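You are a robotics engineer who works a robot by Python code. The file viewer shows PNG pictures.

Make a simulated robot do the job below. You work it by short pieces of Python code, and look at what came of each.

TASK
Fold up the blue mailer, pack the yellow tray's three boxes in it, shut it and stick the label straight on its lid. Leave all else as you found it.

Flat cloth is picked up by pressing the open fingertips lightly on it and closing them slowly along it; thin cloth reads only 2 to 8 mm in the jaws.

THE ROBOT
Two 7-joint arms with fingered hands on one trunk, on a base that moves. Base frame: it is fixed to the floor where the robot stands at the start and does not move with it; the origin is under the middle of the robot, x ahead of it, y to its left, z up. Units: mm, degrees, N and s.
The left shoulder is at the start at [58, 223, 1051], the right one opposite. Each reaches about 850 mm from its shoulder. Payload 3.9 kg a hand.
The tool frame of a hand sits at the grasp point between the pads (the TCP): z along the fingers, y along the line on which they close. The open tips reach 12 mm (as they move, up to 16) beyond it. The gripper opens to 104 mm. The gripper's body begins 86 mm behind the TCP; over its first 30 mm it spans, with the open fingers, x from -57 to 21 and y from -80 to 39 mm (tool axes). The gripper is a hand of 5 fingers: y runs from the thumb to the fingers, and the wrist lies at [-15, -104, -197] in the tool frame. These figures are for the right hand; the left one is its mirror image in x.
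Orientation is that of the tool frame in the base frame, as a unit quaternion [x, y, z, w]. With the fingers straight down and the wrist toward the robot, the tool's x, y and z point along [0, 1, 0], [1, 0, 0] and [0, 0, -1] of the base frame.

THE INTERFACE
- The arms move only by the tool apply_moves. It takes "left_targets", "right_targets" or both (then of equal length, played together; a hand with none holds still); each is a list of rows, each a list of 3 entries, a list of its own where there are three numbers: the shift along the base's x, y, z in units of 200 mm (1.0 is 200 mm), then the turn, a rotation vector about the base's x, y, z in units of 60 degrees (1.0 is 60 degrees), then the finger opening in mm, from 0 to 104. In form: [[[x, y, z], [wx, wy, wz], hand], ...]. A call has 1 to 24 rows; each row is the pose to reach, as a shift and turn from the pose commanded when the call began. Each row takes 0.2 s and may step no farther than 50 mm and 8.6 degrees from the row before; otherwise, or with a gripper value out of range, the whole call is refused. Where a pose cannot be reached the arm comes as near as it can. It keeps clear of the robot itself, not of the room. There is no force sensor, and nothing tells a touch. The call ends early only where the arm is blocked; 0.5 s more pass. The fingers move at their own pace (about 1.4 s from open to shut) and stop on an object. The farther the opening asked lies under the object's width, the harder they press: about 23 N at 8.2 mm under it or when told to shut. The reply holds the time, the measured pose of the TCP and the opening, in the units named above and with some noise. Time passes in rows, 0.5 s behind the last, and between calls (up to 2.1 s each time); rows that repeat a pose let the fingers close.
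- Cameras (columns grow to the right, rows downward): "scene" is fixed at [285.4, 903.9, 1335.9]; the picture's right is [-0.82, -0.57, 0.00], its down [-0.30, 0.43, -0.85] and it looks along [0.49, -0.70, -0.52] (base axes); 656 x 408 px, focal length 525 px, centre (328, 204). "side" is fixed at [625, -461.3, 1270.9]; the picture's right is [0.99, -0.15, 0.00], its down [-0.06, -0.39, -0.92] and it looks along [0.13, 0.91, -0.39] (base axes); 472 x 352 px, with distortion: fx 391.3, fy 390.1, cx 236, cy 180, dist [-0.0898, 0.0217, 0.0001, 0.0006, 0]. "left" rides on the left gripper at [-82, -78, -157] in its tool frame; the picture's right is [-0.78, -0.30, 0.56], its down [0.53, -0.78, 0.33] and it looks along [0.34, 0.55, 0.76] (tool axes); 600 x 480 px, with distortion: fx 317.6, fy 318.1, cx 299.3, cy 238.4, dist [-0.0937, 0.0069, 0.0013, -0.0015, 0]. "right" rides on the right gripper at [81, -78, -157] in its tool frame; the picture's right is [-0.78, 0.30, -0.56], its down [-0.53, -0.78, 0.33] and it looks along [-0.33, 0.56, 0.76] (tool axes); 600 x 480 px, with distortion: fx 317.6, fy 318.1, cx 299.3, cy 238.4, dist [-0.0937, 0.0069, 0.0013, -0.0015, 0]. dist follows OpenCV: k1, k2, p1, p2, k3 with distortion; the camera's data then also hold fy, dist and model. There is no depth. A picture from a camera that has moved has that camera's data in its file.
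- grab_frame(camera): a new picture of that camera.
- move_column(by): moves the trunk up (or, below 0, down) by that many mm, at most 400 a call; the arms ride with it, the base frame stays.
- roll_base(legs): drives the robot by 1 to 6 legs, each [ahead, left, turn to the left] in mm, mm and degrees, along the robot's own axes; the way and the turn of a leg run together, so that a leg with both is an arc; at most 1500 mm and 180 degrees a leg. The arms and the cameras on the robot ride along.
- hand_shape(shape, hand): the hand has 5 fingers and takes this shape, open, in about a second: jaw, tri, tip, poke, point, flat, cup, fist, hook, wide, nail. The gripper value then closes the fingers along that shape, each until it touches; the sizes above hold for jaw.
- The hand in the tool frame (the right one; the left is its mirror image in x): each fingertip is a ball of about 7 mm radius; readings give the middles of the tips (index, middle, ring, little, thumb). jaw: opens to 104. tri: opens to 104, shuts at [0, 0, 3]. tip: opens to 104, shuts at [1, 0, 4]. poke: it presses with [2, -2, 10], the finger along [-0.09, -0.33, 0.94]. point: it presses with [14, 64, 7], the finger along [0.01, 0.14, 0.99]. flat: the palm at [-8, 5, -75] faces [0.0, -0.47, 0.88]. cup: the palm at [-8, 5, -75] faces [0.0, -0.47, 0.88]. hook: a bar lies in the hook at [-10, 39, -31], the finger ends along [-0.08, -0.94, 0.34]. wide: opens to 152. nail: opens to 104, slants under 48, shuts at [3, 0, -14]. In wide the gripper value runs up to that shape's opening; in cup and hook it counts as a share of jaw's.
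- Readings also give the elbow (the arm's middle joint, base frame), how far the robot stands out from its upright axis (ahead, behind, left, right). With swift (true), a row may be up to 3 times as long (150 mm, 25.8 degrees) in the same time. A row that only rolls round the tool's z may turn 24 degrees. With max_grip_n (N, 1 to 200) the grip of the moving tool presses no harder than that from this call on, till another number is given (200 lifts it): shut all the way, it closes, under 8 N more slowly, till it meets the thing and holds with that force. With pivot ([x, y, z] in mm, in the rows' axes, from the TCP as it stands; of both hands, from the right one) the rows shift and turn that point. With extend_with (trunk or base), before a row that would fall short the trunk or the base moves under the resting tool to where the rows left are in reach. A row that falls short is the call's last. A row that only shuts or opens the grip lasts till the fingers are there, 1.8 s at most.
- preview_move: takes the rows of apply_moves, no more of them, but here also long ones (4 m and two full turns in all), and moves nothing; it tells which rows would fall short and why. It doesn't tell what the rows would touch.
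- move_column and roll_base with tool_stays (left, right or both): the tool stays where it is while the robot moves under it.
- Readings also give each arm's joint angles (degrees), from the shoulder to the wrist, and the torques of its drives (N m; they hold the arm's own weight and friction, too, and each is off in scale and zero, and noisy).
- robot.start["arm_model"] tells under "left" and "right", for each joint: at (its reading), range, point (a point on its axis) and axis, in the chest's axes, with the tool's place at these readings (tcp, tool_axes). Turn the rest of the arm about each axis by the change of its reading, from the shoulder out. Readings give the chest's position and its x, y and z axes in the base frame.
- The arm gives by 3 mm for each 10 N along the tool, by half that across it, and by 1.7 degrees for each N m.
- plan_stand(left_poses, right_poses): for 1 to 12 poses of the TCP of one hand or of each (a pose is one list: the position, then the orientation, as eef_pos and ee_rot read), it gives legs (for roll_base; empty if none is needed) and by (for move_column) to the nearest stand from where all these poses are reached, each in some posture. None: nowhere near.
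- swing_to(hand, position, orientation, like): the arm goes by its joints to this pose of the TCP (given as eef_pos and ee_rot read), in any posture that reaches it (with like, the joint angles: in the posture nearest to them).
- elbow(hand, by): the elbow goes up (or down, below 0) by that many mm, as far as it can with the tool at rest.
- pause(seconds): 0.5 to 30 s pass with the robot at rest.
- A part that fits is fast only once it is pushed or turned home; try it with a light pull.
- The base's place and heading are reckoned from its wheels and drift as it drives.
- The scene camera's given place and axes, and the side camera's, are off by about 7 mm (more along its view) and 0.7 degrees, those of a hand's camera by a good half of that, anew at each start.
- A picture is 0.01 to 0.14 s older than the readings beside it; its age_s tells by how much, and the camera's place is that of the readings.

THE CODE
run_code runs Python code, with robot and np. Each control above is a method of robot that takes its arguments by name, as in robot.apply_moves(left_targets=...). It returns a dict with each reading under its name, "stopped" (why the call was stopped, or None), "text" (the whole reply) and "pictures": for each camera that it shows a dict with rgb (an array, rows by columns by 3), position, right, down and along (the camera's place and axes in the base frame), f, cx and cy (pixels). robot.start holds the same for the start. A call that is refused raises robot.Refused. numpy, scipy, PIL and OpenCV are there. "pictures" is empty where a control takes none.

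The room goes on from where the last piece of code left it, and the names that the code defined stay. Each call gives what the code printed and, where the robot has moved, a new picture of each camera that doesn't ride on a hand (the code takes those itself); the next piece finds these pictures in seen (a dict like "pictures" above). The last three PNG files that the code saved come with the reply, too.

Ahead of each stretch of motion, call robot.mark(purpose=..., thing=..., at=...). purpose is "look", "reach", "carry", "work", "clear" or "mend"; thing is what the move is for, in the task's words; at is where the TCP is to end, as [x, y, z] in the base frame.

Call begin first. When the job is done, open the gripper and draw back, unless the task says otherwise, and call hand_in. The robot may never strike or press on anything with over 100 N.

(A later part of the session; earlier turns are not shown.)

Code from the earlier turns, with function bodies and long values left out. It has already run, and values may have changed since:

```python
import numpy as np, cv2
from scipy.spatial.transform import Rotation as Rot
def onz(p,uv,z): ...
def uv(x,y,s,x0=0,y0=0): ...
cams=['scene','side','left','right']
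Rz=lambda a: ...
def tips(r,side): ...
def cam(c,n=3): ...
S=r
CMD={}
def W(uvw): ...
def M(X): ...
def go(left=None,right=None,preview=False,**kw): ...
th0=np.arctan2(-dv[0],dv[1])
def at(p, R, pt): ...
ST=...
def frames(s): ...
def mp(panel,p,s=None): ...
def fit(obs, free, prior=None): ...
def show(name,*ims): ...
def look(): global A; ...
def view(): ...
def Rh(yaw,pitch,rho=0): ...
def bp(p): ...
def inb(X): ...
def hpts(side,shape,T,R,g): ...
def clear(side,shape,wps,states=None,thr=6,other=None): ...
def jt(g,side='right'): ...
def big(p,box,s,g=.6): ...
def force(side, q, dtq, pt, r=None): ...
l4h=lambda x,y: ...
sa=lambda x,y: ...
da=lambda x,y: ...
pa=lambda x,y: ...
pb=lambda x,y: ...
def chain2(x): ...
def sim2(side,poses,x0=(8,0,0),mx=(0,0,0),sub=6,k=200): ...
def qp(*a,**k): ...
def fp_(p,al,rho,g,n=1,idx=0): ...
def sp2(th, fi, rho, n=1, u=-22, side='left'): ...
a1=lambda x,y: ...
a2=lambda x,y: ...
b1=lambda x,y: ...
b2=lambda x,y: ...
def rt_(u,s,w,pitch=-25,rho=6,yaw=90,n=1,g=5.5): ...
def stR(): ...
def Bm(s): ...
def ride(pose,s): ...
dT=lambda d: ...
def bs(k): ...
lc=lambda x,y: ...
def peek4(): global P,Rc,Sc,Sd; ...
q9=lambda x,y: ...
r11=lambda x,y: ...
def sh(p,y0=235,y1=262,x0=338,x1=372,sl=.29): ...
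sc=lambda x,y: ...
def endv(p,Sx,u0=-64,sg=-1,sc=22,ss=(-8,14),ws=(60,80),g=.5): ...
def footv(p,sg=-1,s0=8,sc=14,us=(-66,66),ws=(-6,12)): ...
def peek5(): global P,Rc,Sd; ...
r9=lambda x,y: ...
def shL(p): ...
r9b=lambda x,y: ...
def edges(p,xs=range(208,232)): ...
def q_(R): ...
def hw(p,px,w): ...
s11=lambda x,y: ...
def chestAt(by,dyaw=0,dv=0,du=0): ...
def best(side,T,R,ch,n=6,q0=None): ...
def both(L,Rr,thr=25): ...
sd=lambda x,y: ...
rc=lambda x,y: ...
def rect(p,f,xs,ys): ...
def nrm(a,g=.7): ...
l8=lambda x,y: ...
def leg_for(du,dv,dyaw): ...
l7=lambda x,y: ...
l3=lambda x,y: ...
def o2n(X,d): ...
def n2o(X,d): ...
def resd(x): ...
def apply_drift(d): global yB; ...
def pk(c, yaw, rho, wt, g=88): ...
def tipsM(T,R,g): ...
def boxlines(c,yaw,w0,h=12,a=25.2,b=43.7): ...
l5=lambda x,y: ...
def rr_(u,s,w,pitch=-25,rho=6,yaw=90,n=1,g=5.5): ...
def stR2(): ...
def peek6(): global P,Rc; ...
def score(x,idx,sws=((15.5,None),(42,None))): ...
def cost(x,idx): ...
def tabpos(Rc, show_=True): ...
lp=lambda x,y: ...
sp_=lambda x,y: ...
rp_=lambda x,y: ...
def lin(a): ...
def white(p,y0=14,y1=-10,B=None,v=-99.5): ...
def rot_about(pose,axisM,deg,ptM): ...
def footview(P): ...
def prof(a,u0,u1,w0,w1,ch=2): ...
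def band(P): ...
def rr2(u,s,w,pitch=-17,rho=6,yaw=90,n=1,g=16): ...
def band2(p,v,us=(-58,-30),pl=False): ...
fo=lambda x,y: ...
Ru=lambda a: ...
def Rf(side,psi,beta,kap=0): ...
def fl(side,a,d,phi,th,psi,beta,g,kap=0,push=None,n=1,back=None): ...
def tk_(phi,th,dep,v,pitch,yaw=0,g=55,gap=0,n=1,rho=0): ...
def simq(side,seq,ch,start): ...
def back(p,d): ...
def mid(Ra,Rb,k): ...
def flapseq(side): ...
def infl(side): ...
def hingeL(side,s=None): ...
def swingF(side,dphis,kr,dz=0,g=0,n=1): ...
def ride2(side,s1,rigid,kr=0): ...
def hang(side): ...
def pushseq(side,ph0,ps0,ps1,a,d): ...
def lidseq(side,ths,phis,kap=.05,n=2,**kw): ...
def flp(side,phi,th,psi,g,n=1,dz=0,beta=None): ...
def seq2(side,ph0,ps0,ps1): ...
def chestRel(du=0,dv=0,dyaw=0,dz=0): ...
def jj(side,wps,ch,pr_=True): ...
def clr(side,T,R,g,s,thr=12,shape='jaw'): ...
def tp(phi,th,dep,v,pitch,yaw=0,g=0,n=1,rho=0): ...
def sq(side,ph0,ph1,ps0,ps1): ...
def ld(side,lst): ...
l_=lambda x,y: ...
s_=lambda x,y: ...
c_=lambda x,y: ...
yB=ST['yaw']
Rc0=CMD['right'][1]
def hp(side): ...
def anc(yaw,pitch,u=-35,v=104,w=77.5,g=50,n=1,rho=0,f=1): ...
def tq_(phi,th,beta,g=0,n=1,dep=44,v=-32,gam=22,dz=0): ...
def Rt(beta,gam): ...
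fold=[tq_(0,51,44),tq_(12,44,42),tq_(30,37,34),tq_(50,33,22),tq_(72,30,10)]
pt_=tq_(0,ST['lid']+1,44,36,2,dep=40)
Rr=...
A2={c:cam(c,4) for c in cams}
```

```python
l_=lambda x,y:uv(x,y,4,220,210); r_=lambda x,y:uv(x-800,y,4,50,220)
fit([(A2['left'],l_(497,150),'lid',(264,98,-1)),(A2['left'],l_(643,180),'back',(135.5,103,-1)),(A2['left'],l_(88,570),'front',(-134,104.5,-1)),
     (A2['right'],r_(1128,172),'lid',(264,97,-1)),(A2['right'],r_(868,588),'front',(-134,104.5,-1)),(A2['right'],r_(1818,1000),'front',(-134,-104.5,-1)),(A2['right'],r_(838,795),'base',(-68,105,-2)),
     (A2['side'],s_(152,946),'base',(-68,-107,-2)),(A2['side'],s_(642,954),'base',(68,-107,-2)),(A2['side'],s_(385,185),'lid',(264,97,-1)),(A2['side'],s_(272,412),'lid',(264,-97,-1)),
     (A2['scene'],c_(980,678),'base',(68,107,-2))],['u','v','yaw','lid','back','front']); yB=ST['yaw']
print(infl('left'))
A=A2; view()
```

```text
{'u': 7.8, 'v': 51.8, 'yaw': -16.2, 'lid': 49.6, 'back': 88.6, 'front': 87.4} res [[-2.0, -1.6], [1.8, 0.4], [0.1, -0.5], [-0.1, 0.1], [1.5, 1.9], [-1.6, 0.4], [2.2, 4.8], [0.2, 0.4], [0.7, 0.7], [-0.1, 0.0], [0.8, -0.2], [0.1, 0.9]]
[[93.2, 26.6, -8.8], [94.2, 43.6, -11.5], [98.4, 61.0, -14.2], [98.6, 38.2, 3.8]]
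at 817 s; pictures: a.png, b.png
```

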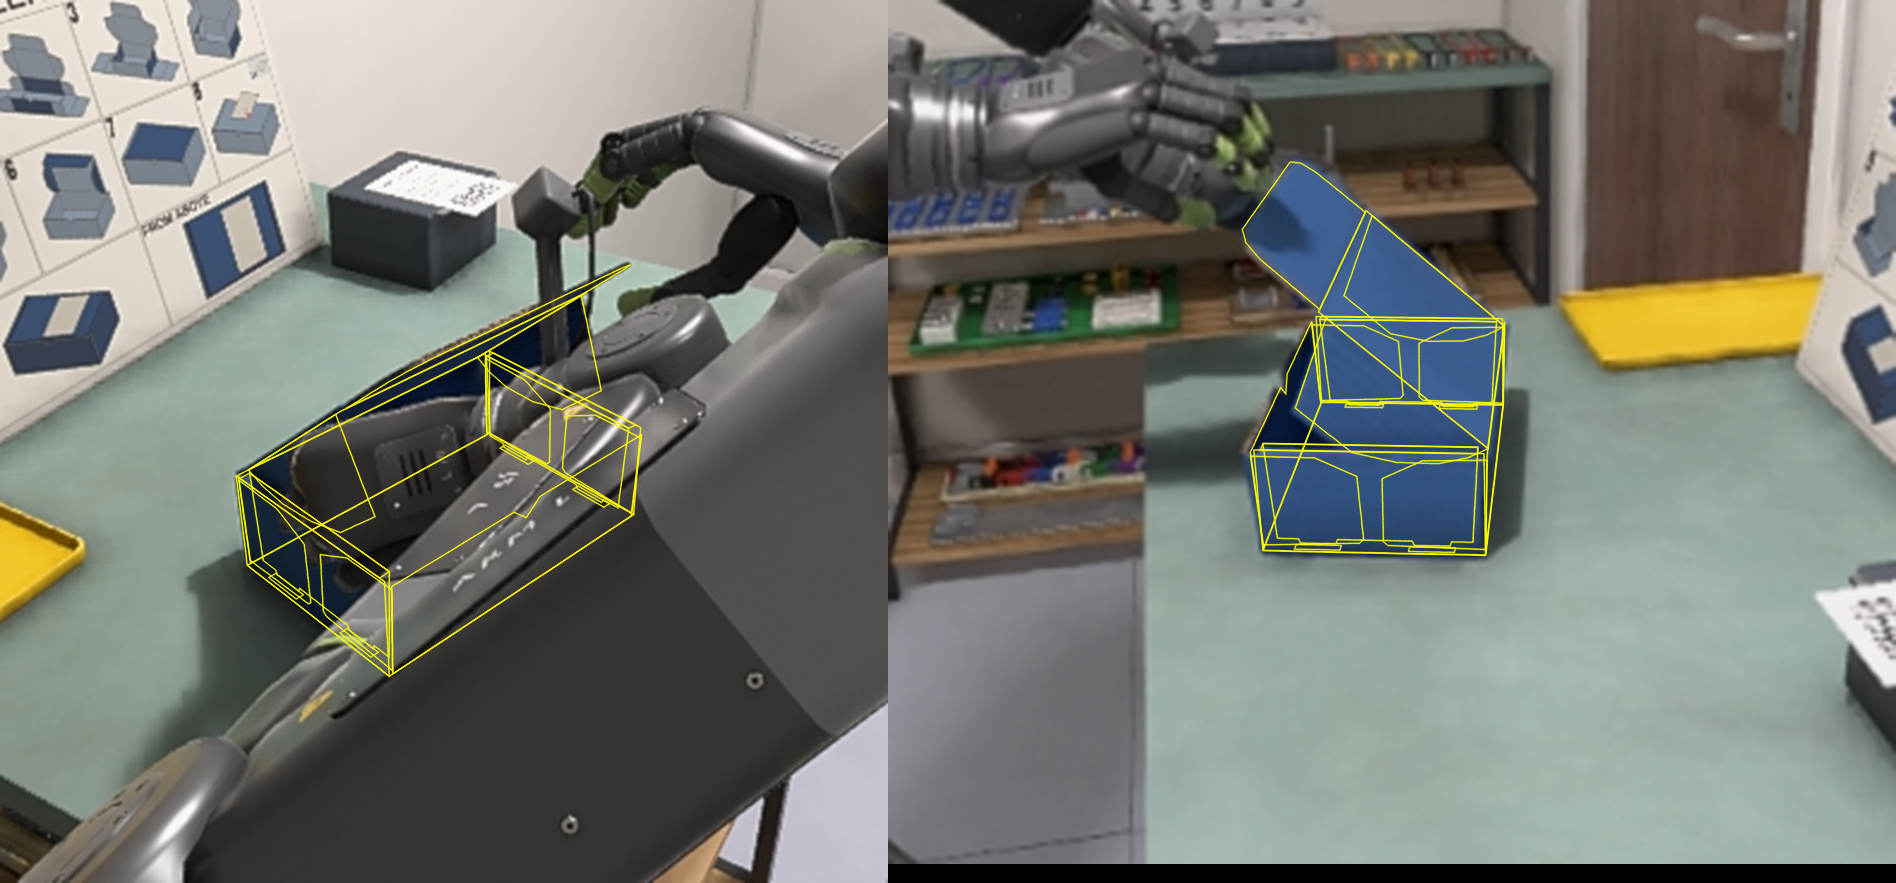

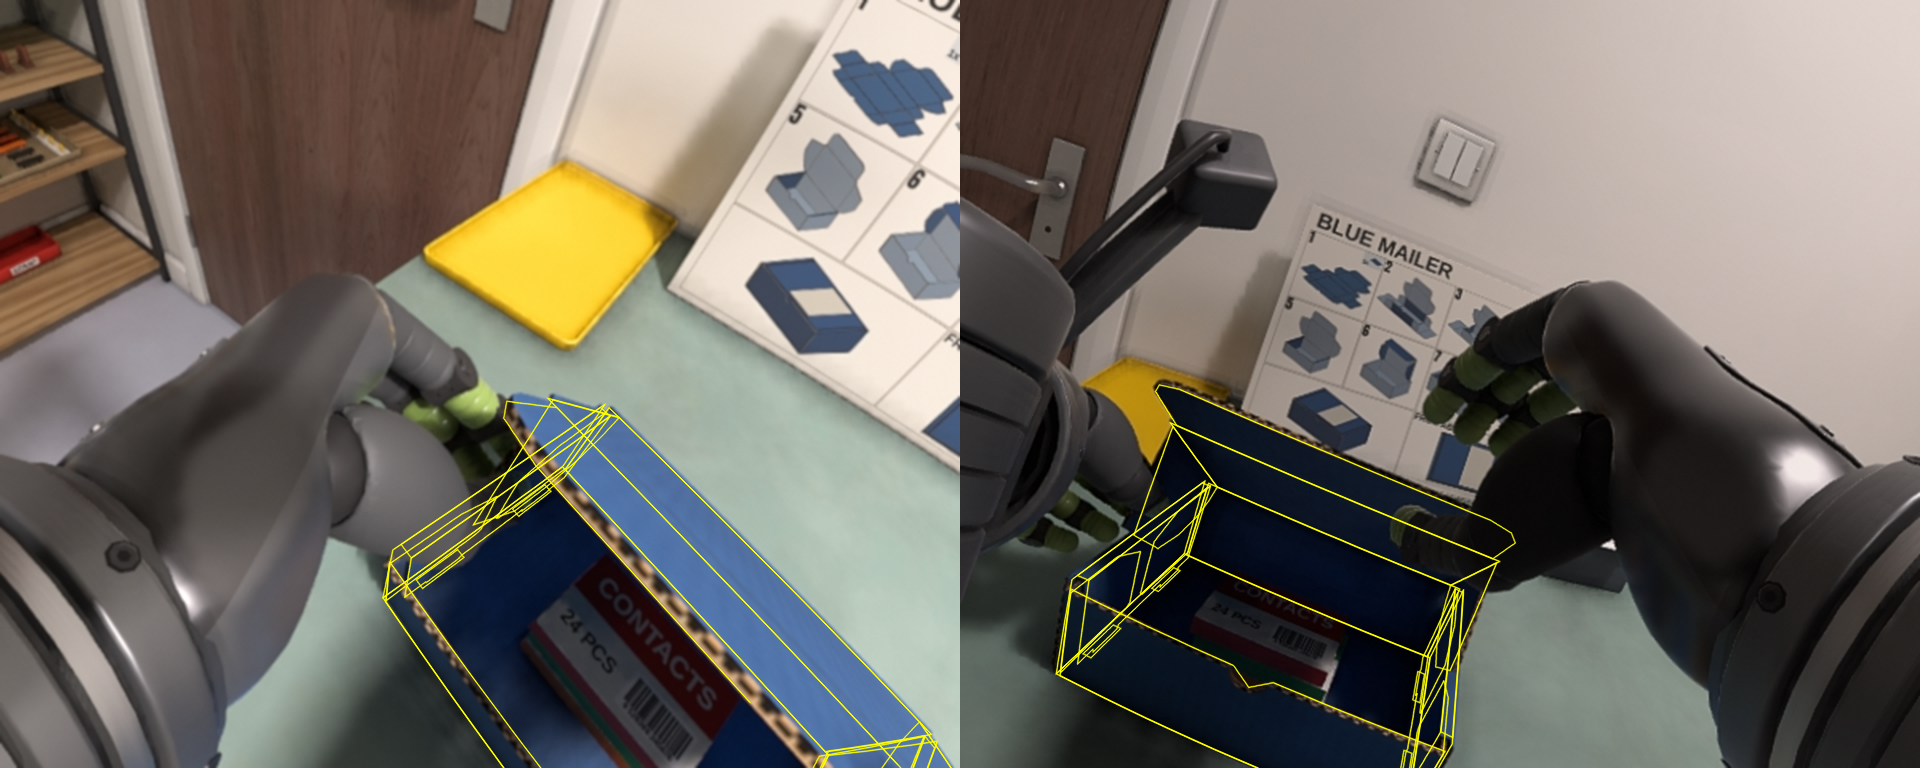

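```python
def clasp(beta,g,v=86,w=34,u=0,n=1,psi=0):
    R=Rf('left',psi,beta); t=jt(141,'left'); return at(bp([u,v,w]),R,[0,(t[0,1]+t[4,1])/2,t[4,2]]),R,g,n
for b_ in(18,26,34):
    c_l=clasp(b_,152); print(b_,inb(c_l[0]).round(),inb(c_l[0]+jt(141,'left')@(Rz(th0).T@c_l[1]).T).round().tolist())
    print('   ',clr('left',c_l[0],c_l[1],152,ST,10)); print('   ',clr('left',c_l[0],c_l[1],141,ST,6))
    X,r_,n_=hpts('left','jaw',c_l[0],c_l[1],152); print('    table',(X[:,2]-r_+2).min().round(),best('left',c_l[0],c_l[1],chestRel()))
print(jt(152,'left'),jt(141,'left'))
```

```text
18 [[ 1. 77. 31.]] [[77.0, 84.0, 40.0], [78.0, 88.0, 23.0], [78.0, 95.0, 9.0], [73.0, 120.0, -1.0], [-77.0, 86.0, 33.0]]
    {'front': (-5.9, 't2'), 'back': (-2.4, 'i2'), 'earLF': (-5.5, 't2'), 'earLB': (-2.2, 'i2'), 'outL': (-5.1, 't2'), 'inL': (4.3, 't2')}
    {'base': (5.7, 'l2'), 'front': (-9.7, 't2'), 'back': (-8.5, 'i2'), 'earLF': (-8.4, 't2'), 'earLB': (-7.4, 'i2'), 'outL': (-9.3, 't2'), 'inL': (-0.6, 't2')}
    table -5.0 (np.float64(0.0), [5, 63, -43, 89, 9, 26, 120], [-196.0, 510.0, 252.0])
26 [[ 1. 78. 30.]] [[77.0, 83.0, 40.0], [78.0, 89.0, 23.0], [78.0, 99.0, 11.0], [73.0, 124.0, 4.0], [-77.0, 86.0, 33.0]]
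    {'front': (-6.6, 't2'), 'back': (-3.8, 'i2'), 'earLF': (-5.9, 't2'), 'earLB': (-3.4, 'i2'), 'outL': (-6.2, 't2'), 'spL': (8.4, 'i2'), 'inL': (3.6, 't2'), 'dustL': (9.4, 'i2')}
    {'front': (-9.8, 't2'), 'back': (-8.7, 'i2'), 'earLF': (-9.5, 't2'), 'earLB': (-6.9, 'i2'), 'outL': (-8.3, 'i2'), 'inL': (-1.0, 't2')}
    table 1.0 (np.float64(0.0), [11, 68, -50, 95, 13, 18, 115], [-183.0, 517.0, 278.0])
34 [[ 1. 79. 29.]] [[77.0, 82.0, 39.0], [78.0, 91.0, 24.0], [78.0, 102.0, 13.0], [73.0, 128.0, 9.0], [-77.0, 86.0, 33.0]]
    {'front': (-7.1, 't2'), 'back': (-4.7, 'i2'), 'lid': (6.9, 'i2'), 'earLF': (-6.7, 't2'), 'earLB': (-4.3, 'i2'), 'outL': (-7.3, 't2'), 'spL': (3.2, 'i1'), 'inL': (2.6, 't2'), 'dustL': (5.6, 'i2')}
    {'front': (-9.7, 't2'), 'back': (-8.7, 'i2'), 'earLF': (-9.4, 't2'), 'earLB': (-8.5, 'i2'), 'outL': (-9.4, 't2'), 'spL': (1.0, 'i1'), 'inL': (-1.9, 't2'), 'dustL': (3.6, 'i2')}
    table 7.0 (np.float64(0.0), [18, 72, -58, 100, 18, 9, 108], [-171.0, 519.0, 300.0])
[[ -6.52  80.77 -13.89]
 [ 11.41  81.29 -12.48]
 [ 25.93  81.25 -15.34]
 [ 44.56  75.66 -35.37]
 [  1.04 -84.36 -14.17]] [[ -6.4   75.78  -8.5 ]
 [ 11.32  76.18  -7.18]
 [ 26.4   76.38 -10.3 ]
 [ 44.2   71.38 -30.1 ]
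 [  0.8  -78.78  -8.94]]
at 817 s; pictures: none, as the robot has not moved
```

```python
pt_=tq_(0,ST['lid'],44,36,2,dep=40)
Rl0=CMD['left'][1]; print(inb(M(CMD['left'][0])).round())
oth=hpts('right','jaw',pt_[0],pt_[1],2)[:2]
for yw,pt in((-45,42),(-60,42),(-75,42)):
    a_=anc(yw,pt,u=-45,f=0,g=36,w=92); a2_=anc(yw,pt,u=-45,f=0,g=36)
    L=[(None,None,20,1),(bp([-62,116,128]),mid(Rl0,a_[1],.1),24,2),(bp([-80,150,125]),mid(Rl0,a_[1],.5),30,5),a_[:3]+(5,)]
    print(yw,pt,inb(a2_[0]+jt(36,'left')@(Rz(th0).T@a_[1]).T).round().tolist(),np.degrees(Rot.from_matrix(a_[1]@Rl0.T).magnitude()).round())
    go(left=L,preview=True)
clear('left','jaw',L,thr=12,other=oth)
```

```text
[[-27. 100. 106.]]
-45 42 [[-45.0, 104.0, 78.0], [-33.0, 116.0, 77.0], [-23.0, 129.0, 81.0], [-19.0, 146.0, 92.0], [-68.0, 136.0, 44.0]] 107.0
16 rows: left hand would fall short: row 3, 4, 5 (row 3: joint 4 at its end (1 is at the shoulder); short by 11.0 mm and 2.0 degrees; another posture of the arm reaches the last pose; with extend_with the robot looks for a place from which the rows are in reach)
left fingertips at the last pose, as now bent (base frame): [[637.0, 498.0, 902.0], [650.0, 509.0, 900.0], [660.0, 524.0, 900.0], [671.0, 537.0, 911.0], [636.0, 512.0, 892.0]]
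-60 42 [[-45.0, 104.0, 78.0], [-30.0, 112.0, 77.0], [-17.0, 122.0, 81.0], [-9.0, 138.0, 92.0], [-59.0, 140.0, 44.0]] 119.0
16 rows: left hand would fall short: row 3, 4, 11, 12, 13, 14, 15, 16 (row 3: joint 4 at its end (1 is at the shoulder); short by 11.0 mm and 3.0 degrees; another posture of the arm reaches the last pose; with extend_with the robot looks for a place from which the rows are in reach)
left fingertips at the last pose, as now bent (base frame): [[640.0, 499.0, 902.0], [656.0, 507.0, 900.0], [670.0, 519.0, 900.0], [683.0, 528.0, 911.0], [643.0, 514.0, 892.0]]
-75 42 [[-45.0, 104.0, 78.0], [-29.0, 108.0, 77.0], [-13.0, 114.0, 81.0], [-1.0, 127.0, 92.0], [-49.0, 143.0, 44.0]] 131.0
18 rows: left hand would fall short: row 3, 4 (row 3: joint 4 at its end (1 is at the shoulder); short by 10.0 mm and 3.0 degrees; another posture of the arm reaches the last pose; with extend_with the robot looks for a place from which the rows are in reach)
left fingertips at the last pose, as now bent (base frame): [[644.0, 500.0, 902.0], [660.0, 504.0, 900.0], [677.0, 511.0, 900.0], [693.0, 517.0, 911.0], [650.0, 513.0, 892.0]]
0 wp 0 {'outL': (11.2, 'r2'), 'spL': (10.8, 'r2'), 'dustL': (-2.9, 't2')}
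1 wp 1 {'dustL': (0.6, 't2')}
2 wp 1 {}
3 wp 2 {}
4 wp 2 {}
5 wp 2 {}
6 wp 2 {}
7 wp 2 {}
8 wp 2 {}
9 wp 2 {}
10 wp 3 {}
11 wp 3 {}
12 wp 3 {}
13 wp 3 {}
14 wp 3 {}
15 wp 3 {}
16 wp 3 {'dustL': (7.5, 'i2')}
17 wp 3 {'dustL': (3.1, 'i2'), 'lid': (10.4, 'm1')}
at 817 s; pictures: scene, side
```

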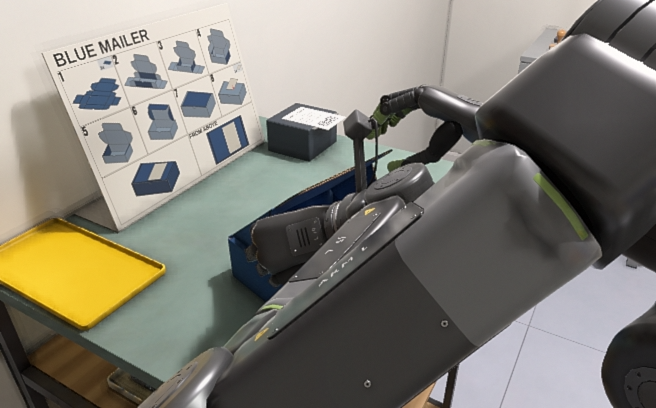

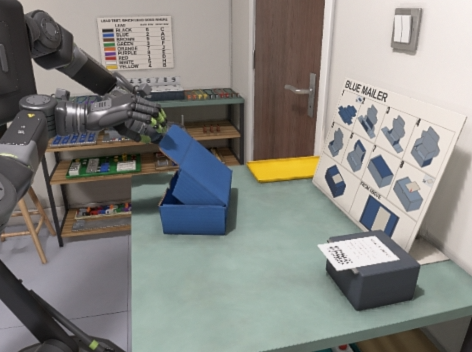

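```python
def Ra(psi,beta,rol): return Rf('left',psi,beta)@Rot.from_euler('x',rol,degrees=True).as_matrix()
def thb(p,R,g,n=1): return at(bp(p),R,jt(g,'left')[4]),R,g,n
RA=Ra(42,55,12); print((Rz(th0+np.radians(yB)).T@RA).round(2),np.degrees(Rot.from_matrix(RA@Rl0.T).magnitude()))
print(inb(M(tips(S,'left'))).round().tolist())
L=[(None,None,20,1),thb([-56,82,100],Rl0,22,2),thb([-56,110,98],mid(Rl0,RA,.55),30,3),thb([-22,108,88],RA,36,2)]
pt_=tq_(0,ST['lid'],44,36,2,dep=40); oth=hpts('right','jaw',pt_[0],pt_[1],2)[:2]
clear('left','jaw',L+[thb([-20,105,78.5],RA,36)],thr=14,other=oth)
go(left=L,preview=True)
clear('right','jaw',[pt_],thr=20,other=hp('left'))
```

```text
[[-0.55  0.81  0.22]
 [ 0.61  0.57 -0.56]
 [-0.57 -0.17 -0.8 ]] 36.785315167018254
[[-18.0, 104.0, 109.0], [-30.0, 106.0, 97.0], [-45.0, 107.0, 87.0], [-60.0, 117.0, 82.0], [-29.0, 91.0, 105.0]]
0 wp 0 {'outL': (11.2, 'r2'), 'spL': (10.8, 'r2'), 'dustL': (-2.9, 't2')}
1 wp 1 {'dustL': (2.9, 't2'), 'outL': (13.9, 'r2'), 'spL': (13.9, 'r2')}
2 wp 1 {'outL': (13.1, 'r2'), 'spL': (13.3, 'r2'), 'dustL': (5.0, 't2')}
3 wp 2 {'dustL': (5.6, 't2')}
4 wp 2 {'dustL': (5.4, 't2')}
5 wp 2 {'dustL': (8.6, 't2')}
6 wp 3 {'dustL': (6.8, 't2')}
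7 wp 3 {'outL': (10.5, 't2'), 'spL': (9.5, 't2'), 'dustL': (5.5, 't2'), 'inL': (12.1, 't2')}
8 wp 4 {'outL': (1.5, 't2'), 'spL': (-0.2, 't2'), 'inL': (2.3, 't2'), 'dustL': (3.0, 't2'), 'earLF': (10.9, 't2')}
8 rows: every row is in reach
left fingertips at the last pose, as now bent (base frame): [[701.0, 493.0, 908.0], [691.0, 504.0, 899.0], [679.0, 516.0, 894.0], [674.0, 536.0, 893.0], [683.0, 492.0, 908.0]]
0 wp 0 {'tuck': (15.6, 't2')}
1 wp 0 {'tuck': (16.2, 't2')}
at 817 s; pictures: scene, side
```

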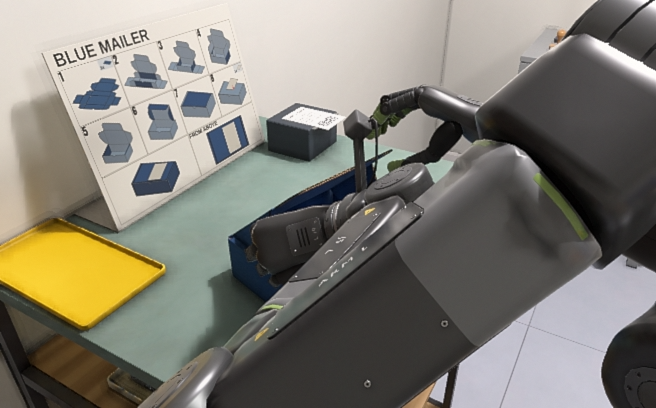

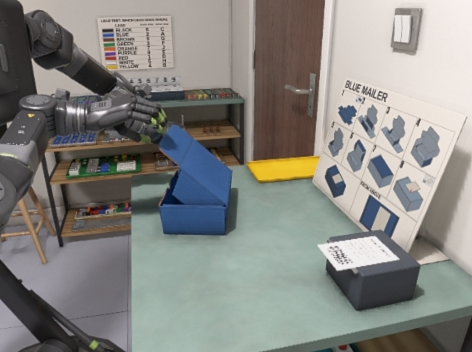

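```python
r=go(right=[pt_,(None,None,0,1)],max_grip_n=12)
def intk(side='right'):
    F=frames(ST)['tuck']; X=M(tips(S,side)); Y=(X-F[:3,3])@F[:3,:3]; return np.c_[Y[:,0]-264,Y[:,1],Y[:,2]+1].round(1).tolist()
print(intk())
L=[(None,None,20,1),thb([-56,84,100],Rl0,22,2),thb([-57,113,98],mid(Rl0,RA,.55),30,3),thb([-20,109,88],RA,36,2)]
robot.mark(purpose='reach',thing='blue mailer (left wall, to hold the box)',at=[float(x) for x in W(L[-1][0])])
r=go(left=L); ST.update(dustL=90,dustR=90); look()
```

```text
left tcp [  8.86 157.2  105.91] err [-0.51  1.74  0.13] 0.5deg g 0.1 q [  14.   56.  -52.  138.  -14. -100.  154.] tq [7.62, 6.92, 4.04, 4.0, -0.97, 0.17, -0.24]
   tips [[18.6, 157.4, 108.2], [7.3, 162.1, 96.0], [-6.6, 167.3, 85.7], [-18.4, 181.8, 81.0], [4.3, 147.5, 103.9]]
right tcp [-57.36  36.5  183.71] err [-0.96  0.61  1.14] 0.6deg g 0.0 q [ 54.  11. -95. 119. -30. -80.  97.] tq [10.68, -0.98, 4.48, 4.55, -0.44, 0.08, 0.1]
   tips [[-53.4, 42.9, 184.8], [-51.5, 25.1, 181.1], [-54.5, 8.9, 178.5], [-64.7, -7.4, 182.9], [-62.7, 39.3, 173.7]]
  >> right joints allow a turn about the tool's z of: [60.0, -190.0]
[[43.5, -25.5, -2.4], [36.1, -42.1, -4.2], [33.1, -58.5, -3.4], [40.0, -77.0, -3.2], [42.0, -31.6, 11.1]]
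left tcp [ 42.82 171.66  86.31] err [-0.19 -0.23  0.61] 0.4deg g 33.4 q [ 15.  79. -43. 127.  25. -51. 126.] tq [7.61, 11.16, 6.36, 2.76, -0.54, 0.39, -0.17]
   tips [[68.3, 173.2, 82.9], [62.3, 185.2, 72.5], [56.5, 199.4, 66.3], [52.2, 218.5, 66.4], [18.8, 161.9, 88.9]]
right tcp [-57.46  36.41 183.31] err [-1.07  0.52  0.74] 0.4deg g 0.0 q [ 54.  11. -95. 119. -30. -80.  97.] tq [11.25, -0.58, 4.62, 4.52, -0.69, 0.22, 0.28]
   tips [[-53.5, 42.8, 184.3], [-52.4, 25.5, 180.2], [-54.5, 8.8, 178.0], [-65.1, -7.3, 181.3], [-62.8, 39.2, 173.3]]
  >> left joints allow a turn about the tool's z of: [40.0, -100.0]
at 823 s; pictures: scene, side, a.png, b.png
```

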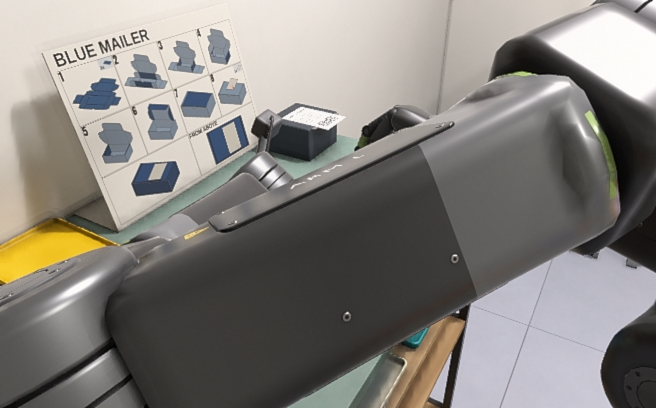

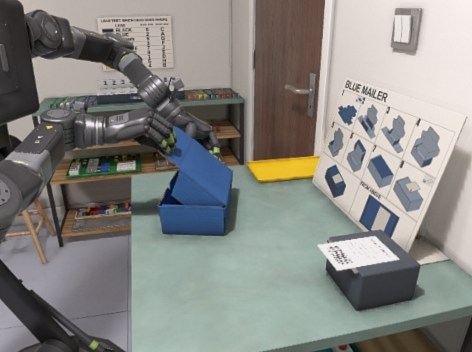

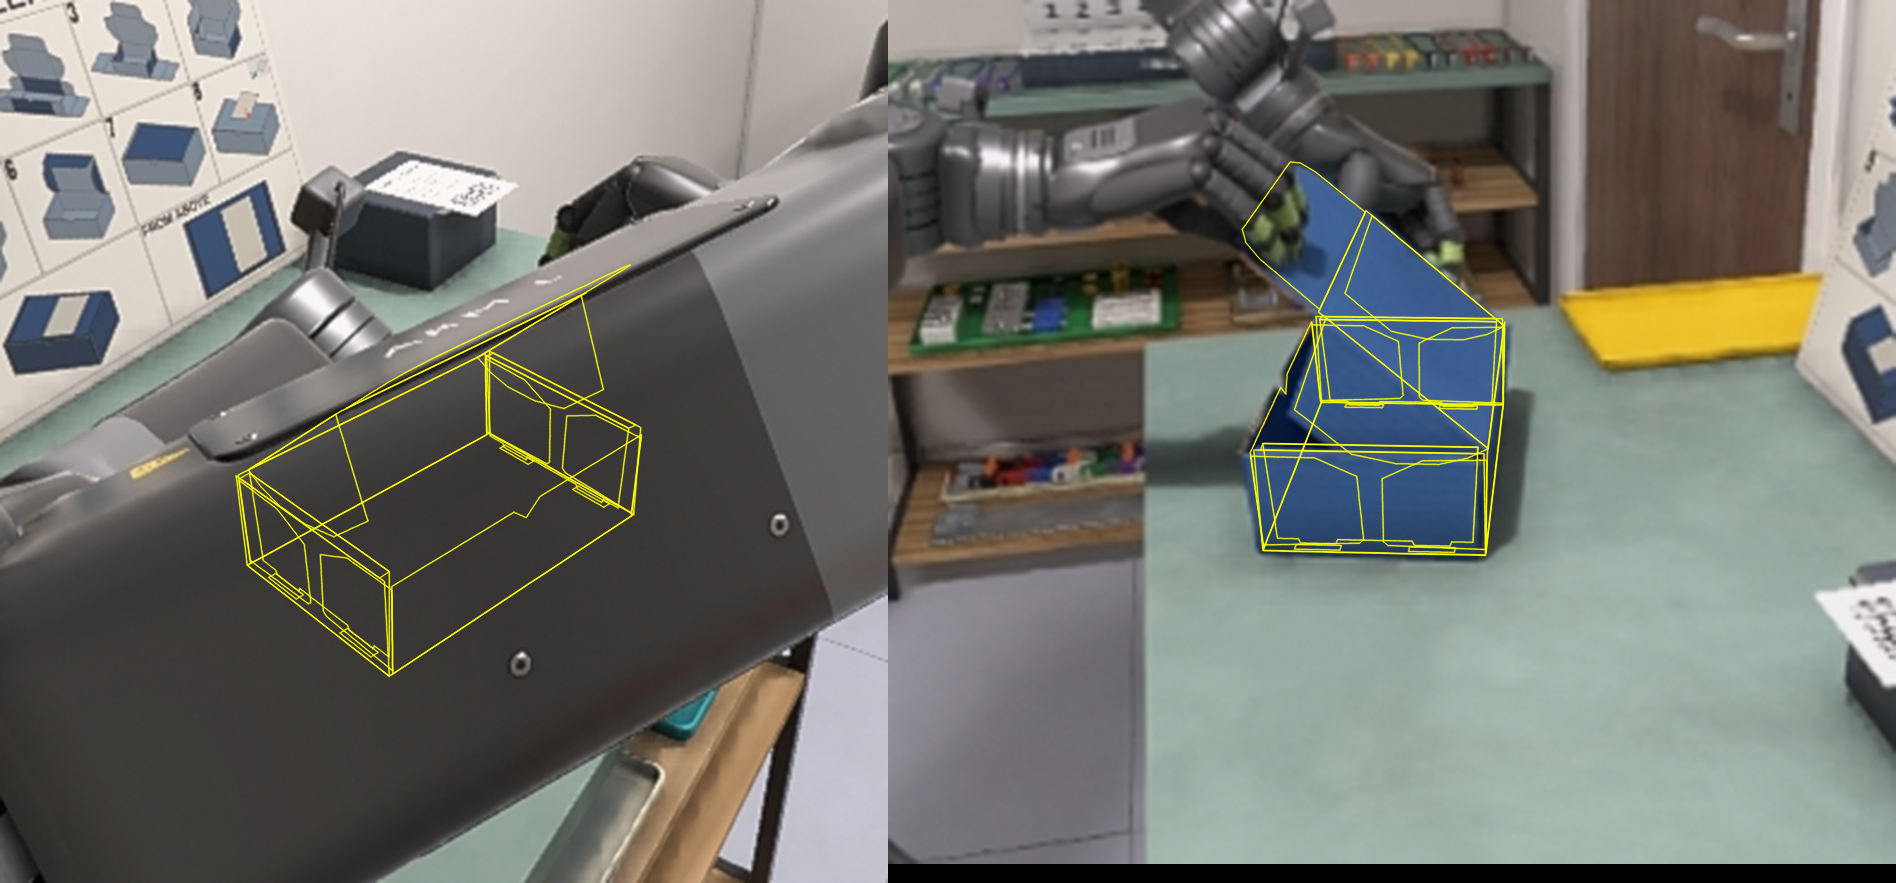

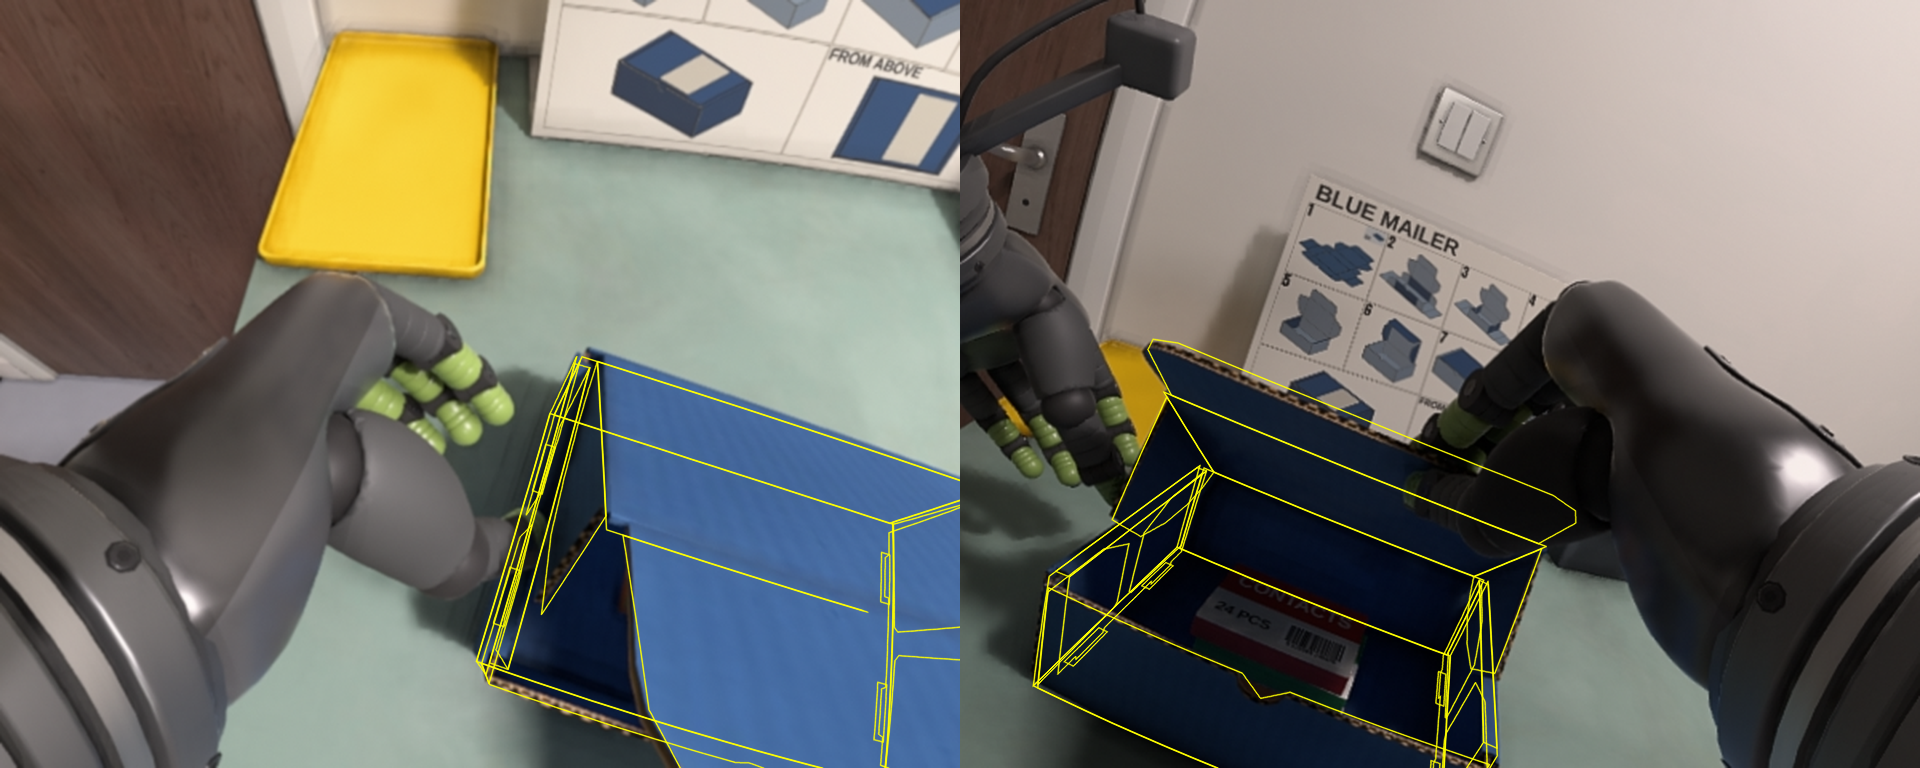

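```python
A2={c:cam(c,4) for c in cams}
show('a.png',big(A2['side'],(145,115,250,240),8,0.6),big(A2['right'],(30,200,370,480),3,0.5))
show('b.png',big(A2['left'],(270,200,480,470),4,0.5))
```

```text
at 823 s; pictures: a.png, b.png
```

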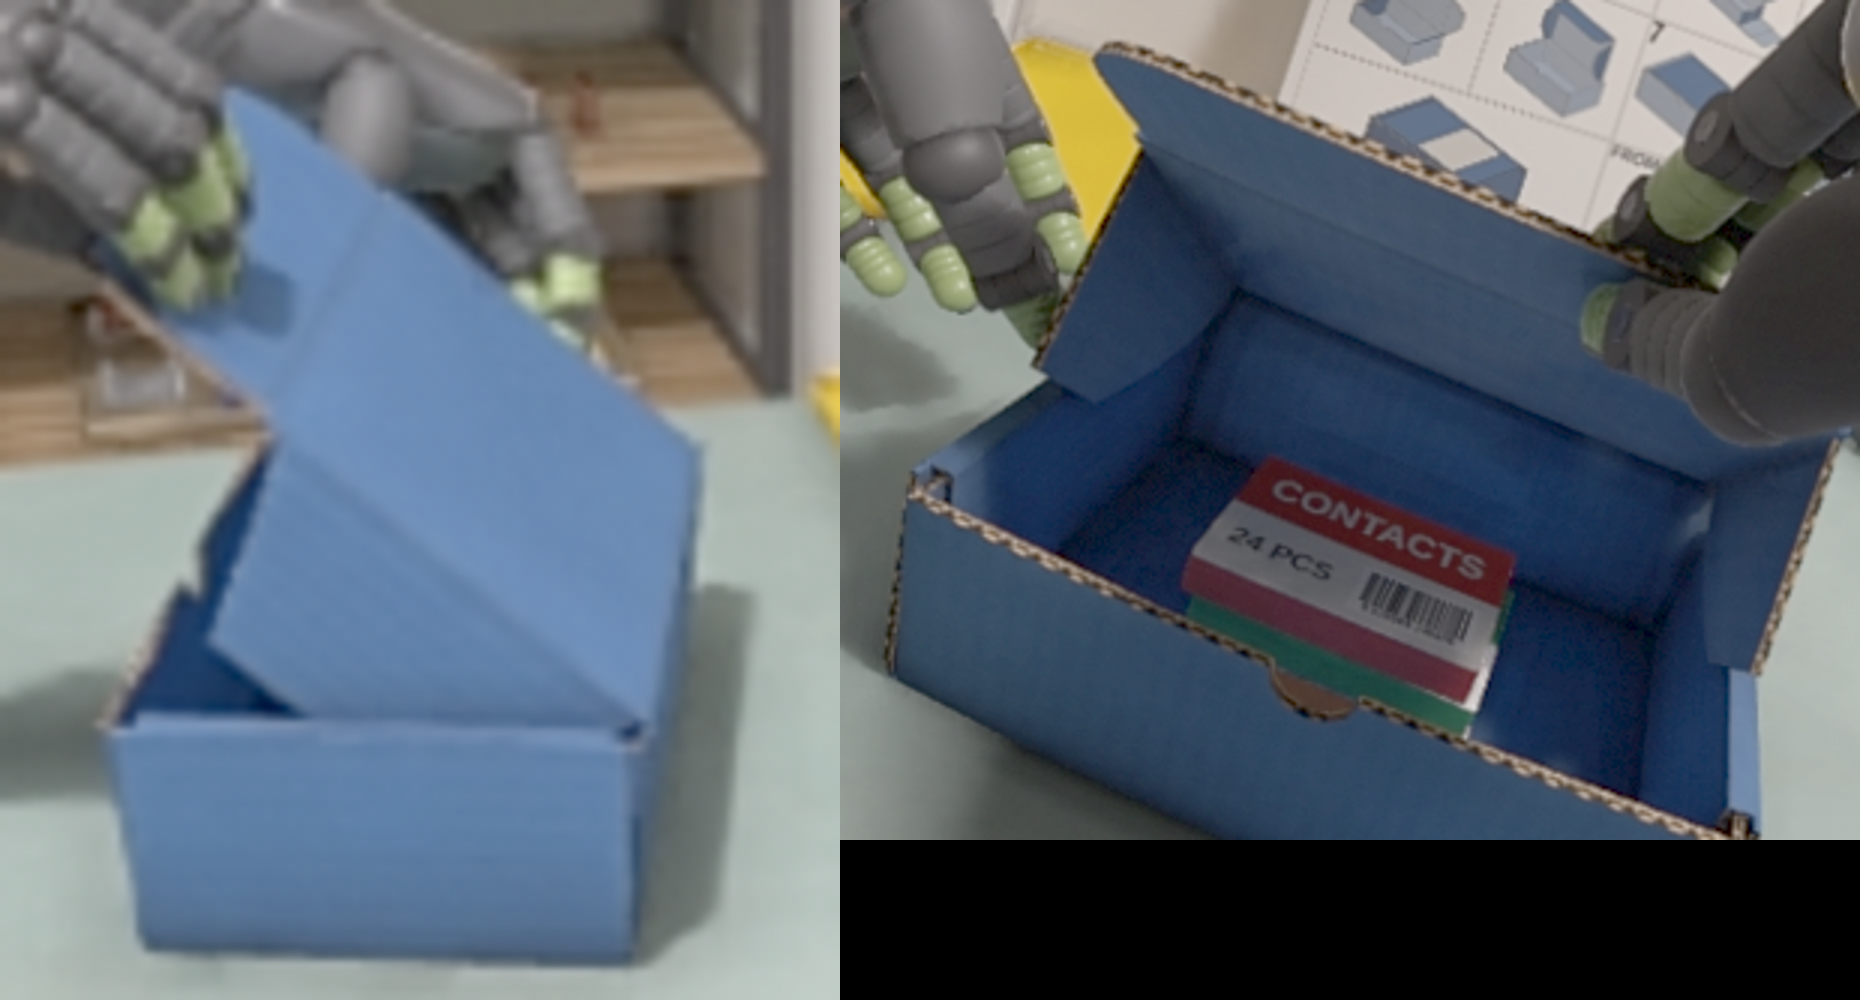

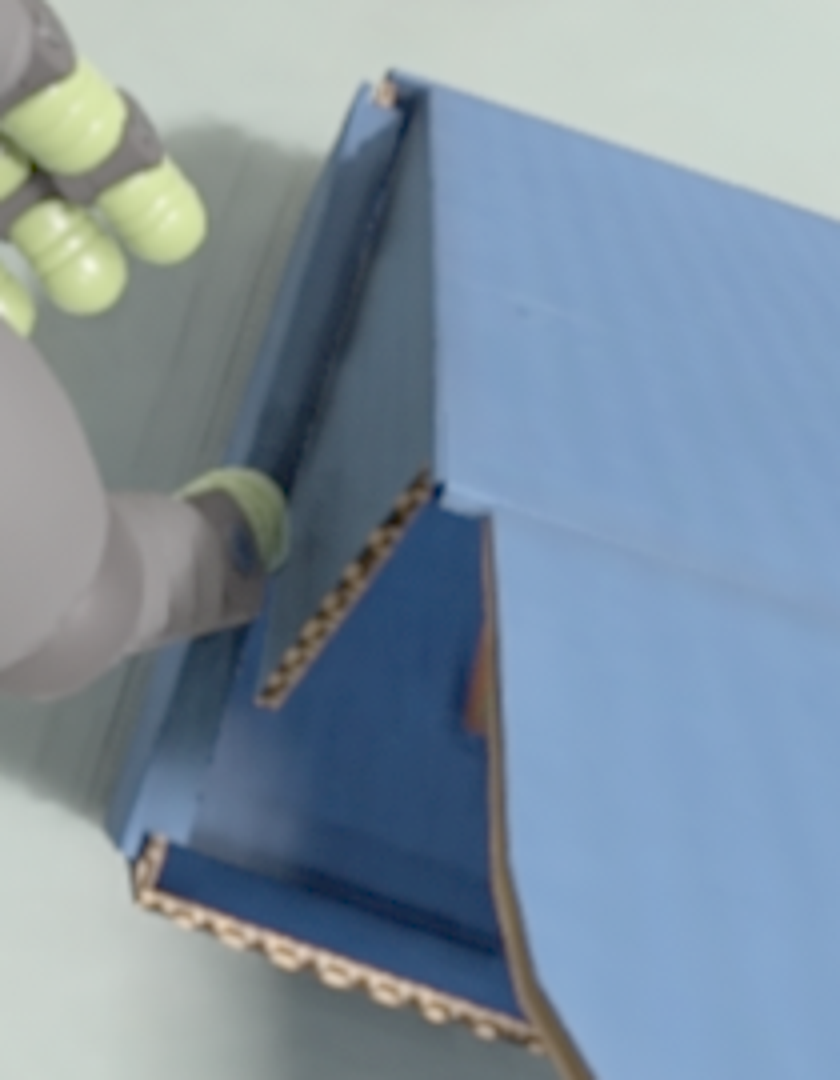

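```python
l_=lambda x,y:uv(x,y,4,270,200); r_=lambda x,y:uv(x-840,y,3,30,200)
fit([(A2['left'],l_(438,487),'lid',(264,98,-1)),(A2['left'],l_(390,76),'back',(135.5,104.5,-1)),(A2['left'],l_(143,895),'front',(-134,104.5,-1)),(A2['left'],l_(265,703),'dustL',(236,155.3,-1)),(A2['left'],l_(170,838),'spL',(-66,179.5,-2)),
     (A2['right'],r_(1137,137),'lid',(264,97,-1)),(A2['right'],r_(912,492),'front',(-134,104.5,-1)),(A2['right'],r_(1038,362),'dustL',(236,155.3,-1)),(A2['right'],r_(1758,672),'dustR',(236,-155.3,-1)),
     (A2['side'],s_(142,945),'base',(-68,-107,-2)),(A2['side'],s_(633,957),'base',(68,-107,-2)),(A2['side'],s_(383,192),'lid',(264,97,-1)),(A2['side'],s_(268,418),'lid',(264,-97,-1)),
     (A2['side'],s_(212,640),'dustR',(236,-155.3,-1))],['u','v','yaw','lid','back','front','dustL','dustR']); yB=ST['yaw']
ST['tuck']=3; print(intk(),inb(M(tips(S,'left'))).round(1).tolist())
for px in((150,790),(205,800),(265,450),(305,460)): print(inb(M(onz(A2['left'],l_(*px),W([0,0,71])[2]))).round(1))
```

```text
{'u': 9.7, 'v': 50.2, 'yaw': -17.8, 'lid': 49.1, 'back': 89.7, 'front': 85.3, 'dustL': 89.2, 'dustR': 88.8} res [[-0.7, -0.3], [1.4, -0.4], [-0.8, -0.0], [-0.2, 0.3], [-0.5, 0.5], [1.0, -1.5], [1.6, 1.3], [-0.7, 2.1], [-0.1, 0.6], [1.2, 0.3], [1.4, 1.0], [1.2, -0.4], [0.1, -0.5], [0.3, -0.4]]
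[[43.2, -26.3, -6.0], [35.6, -42.5, -6.6], [31.8, -59.0, -6.8], [37.9, -77.6, -6.2], [42.5, -32.7, 7.5]] [[18.2, 135.0, 82.9], [8.9, 144.6, 72.5], [-1.0, 156.4, 66.3], [-10.9, 173.3, 66.4], [-25.4, 109.1, 88.9]]
[[-60.6 108.2  71. ]]
[[-59.3 100.3  71. ]]
[[ -7.6 107.4  71. ]]
[[ -6.9 100.9  71. ]]
at 823 s; pictures: none, as the robot has not moved
```

```python
RA=CMD['left'][1]; tq0=np.array(S['left_joint torques'])
a_=thb([-22,105.3,73],RA,36,2)
robot.mark(purpose='work',thing='blue mailer (hold it by the left wall)',at=[float(x) for x in W(a_[0])])
r=go(left=[thb([-22,105.8,81],RA,36,1),a_])
print(inb(M(tips(S,'left')))[4].round(1),force('left',S['left_joint angles'],np.array(S['left_joint torques'])-tq0,jt(36,'left')[4]))
print('pin now',inb(M(CMD['right'][0])).round(1),inb(tq_(3,49,44,dep=42.5,v=-32.5)[0]).round(1))
fold=[tq_(ph,th,b,0,n,dep=42.5,v=-32.5) for ph,th,b,n in((14,44,34,2),(30,38,25,2),(46,33,18,1),(62,30,12,1),(77,28,6,1))]
go(right=fold,preview=True)
print([inb(w[0]).round().tolist() for w in fold])
```

```text
left tcp [ 45.19 168.95  74.51] err [0.2  1.9  3.81] 0.4deg g 35.6 q [ 15.  77. -43. 125.  24. -51. 125.] tq [5.8, 8.67, 3.78, 1.88, -0.02, 0.27, -0.42]
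   tips [[70.6, 170.6, 71.1], [64.7, 182.6, 60.8], [58.7, 196.8, 54.6], [54.4, 215.9, 54.7], [20.7, 156.5, 77.9]]
right tcp [-57.87  36.34 183.31] err [-1.48  0.45  0.74] 0.4deg g 0.0 q [ 54.  12. -95. 119. -30. -80.  97.] tq [10.8, -1.18, 4.53, 5.37, -0.71, 0.33, 0.21]
   tips [[-53.9, 42.8, 184.4], [-52.8, 25.4, 180.2], [-55.2, 8.0, 178.1], [-65.5, -7.4, 181.2], [-63.2, 39.1, 173.3]]
  >> left joints allow a turn about the tool's z of: [360.0, -100.0]
[-22.  104.6  77.9] (array([-2.2,  5.5,  9.8]), array([ 0.4, -0.1, -0.1, -0. ,  0.2, -0.1, -0.1]))
pin now [[-58.5 -33.8 182.6]] [[-62.8 -33.6 181.5]]
7 rows: every row is in reach
right fingertips at the last pose, as now bent (base frame): [[635.0, 355.0, 996.0], [635.0, 339.0, 989.0], [630.0, 323.0, 987.0], [624.0, 305.0, 992.0], [623.0, 352.0, 993.0]]
[[[-57.0, -34.0, 186.0]], [[-50.0, -34.0, 189.0]], [[-43.0, -34.0, 188.0]], [[-38.0, -34.0, 182.0]], [[-33.0, -34.0, 174.0]]]
at 823 s; pictures: scene, side
```

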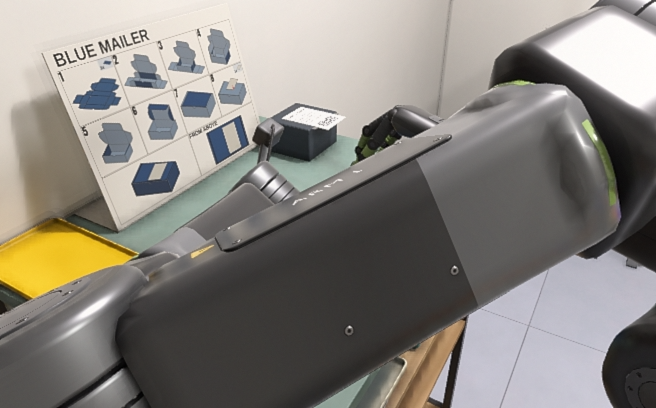

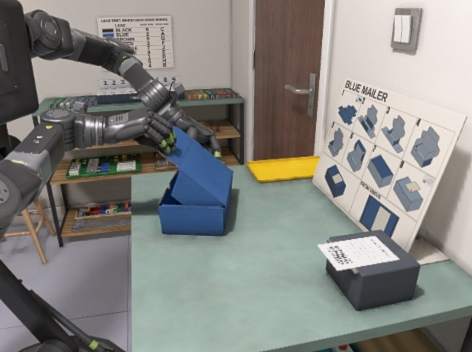

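```python
def tq_(phi,th,beta,g=0,n=1,dep=42.5,v=-32.5,gam=22,dz=0):
    s=dict(ST,lid=th,tuck=phi); R=Rt(beta,gam)
    return at(mp('tuck',(264+dep,v,-1),s),R,[0,-3,3])+[0,0,dz],R,g,n
fold=[tq_(ph,th,b,0,n) for ph,th,b,n in((15,44,33,2),(32,38,24,2),(47,33,18,1),(62,30,12,1),(77,28,6,1))]
robot.mark(purpose='work',thing='blue mailer (tuck flap)',at=[float(x) for x in W(fold[-1][0])])
r=go(right=fold[:2]); ST.update(lid=38,tuck=32); look(); print(intk())
```

```text
left tcp [ 43.87 167.55  74.91] err [-1.13  0.5   4.21] 0.7deg g 35.0 q [ 15.  77. -43. 125.  24. -51. 125.] tq [5.24, 10.28, 3.38, 1.7, 0.06, -0.05, -0.56]
   tips [[69.3, 169.1, 71.4], [63.3, 181.1, 61.0], [57.4, 195.3, 54.8], [53.1, 214.4, 54.9], [19.9, 156.9, 78.1]]
right tcp [-51.04  32.95 192.51] err [-4.67  0.08  3.85] 0.7deg g 0.0 q [ 57.   9. -82. 119.  -0. -85.  90.] tq [10.81, 0.6, 4.51, 2.57, -0.33, -0.34, 0.13]
   tips [[-46.7, 39.2, 192.8], [-46.9, 21.9, 186.7], [-50.7, 5.0, 184.9], [-60.8, -10.3, 189.1], [-58.6, 36.2, 184.5]]
  >> right joints allow a turn about the tool's z of: [40.0, -190.0]
[[45.8, -27.7, -7.2], [38.9, -44.2, -3.2], [36.9, -61.5, -2.1], [42.9, -79.1, -4.3], [52.8, -34.2, 4.2]]
at 825 s; pictures: scene, side, a.png, b.png
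```

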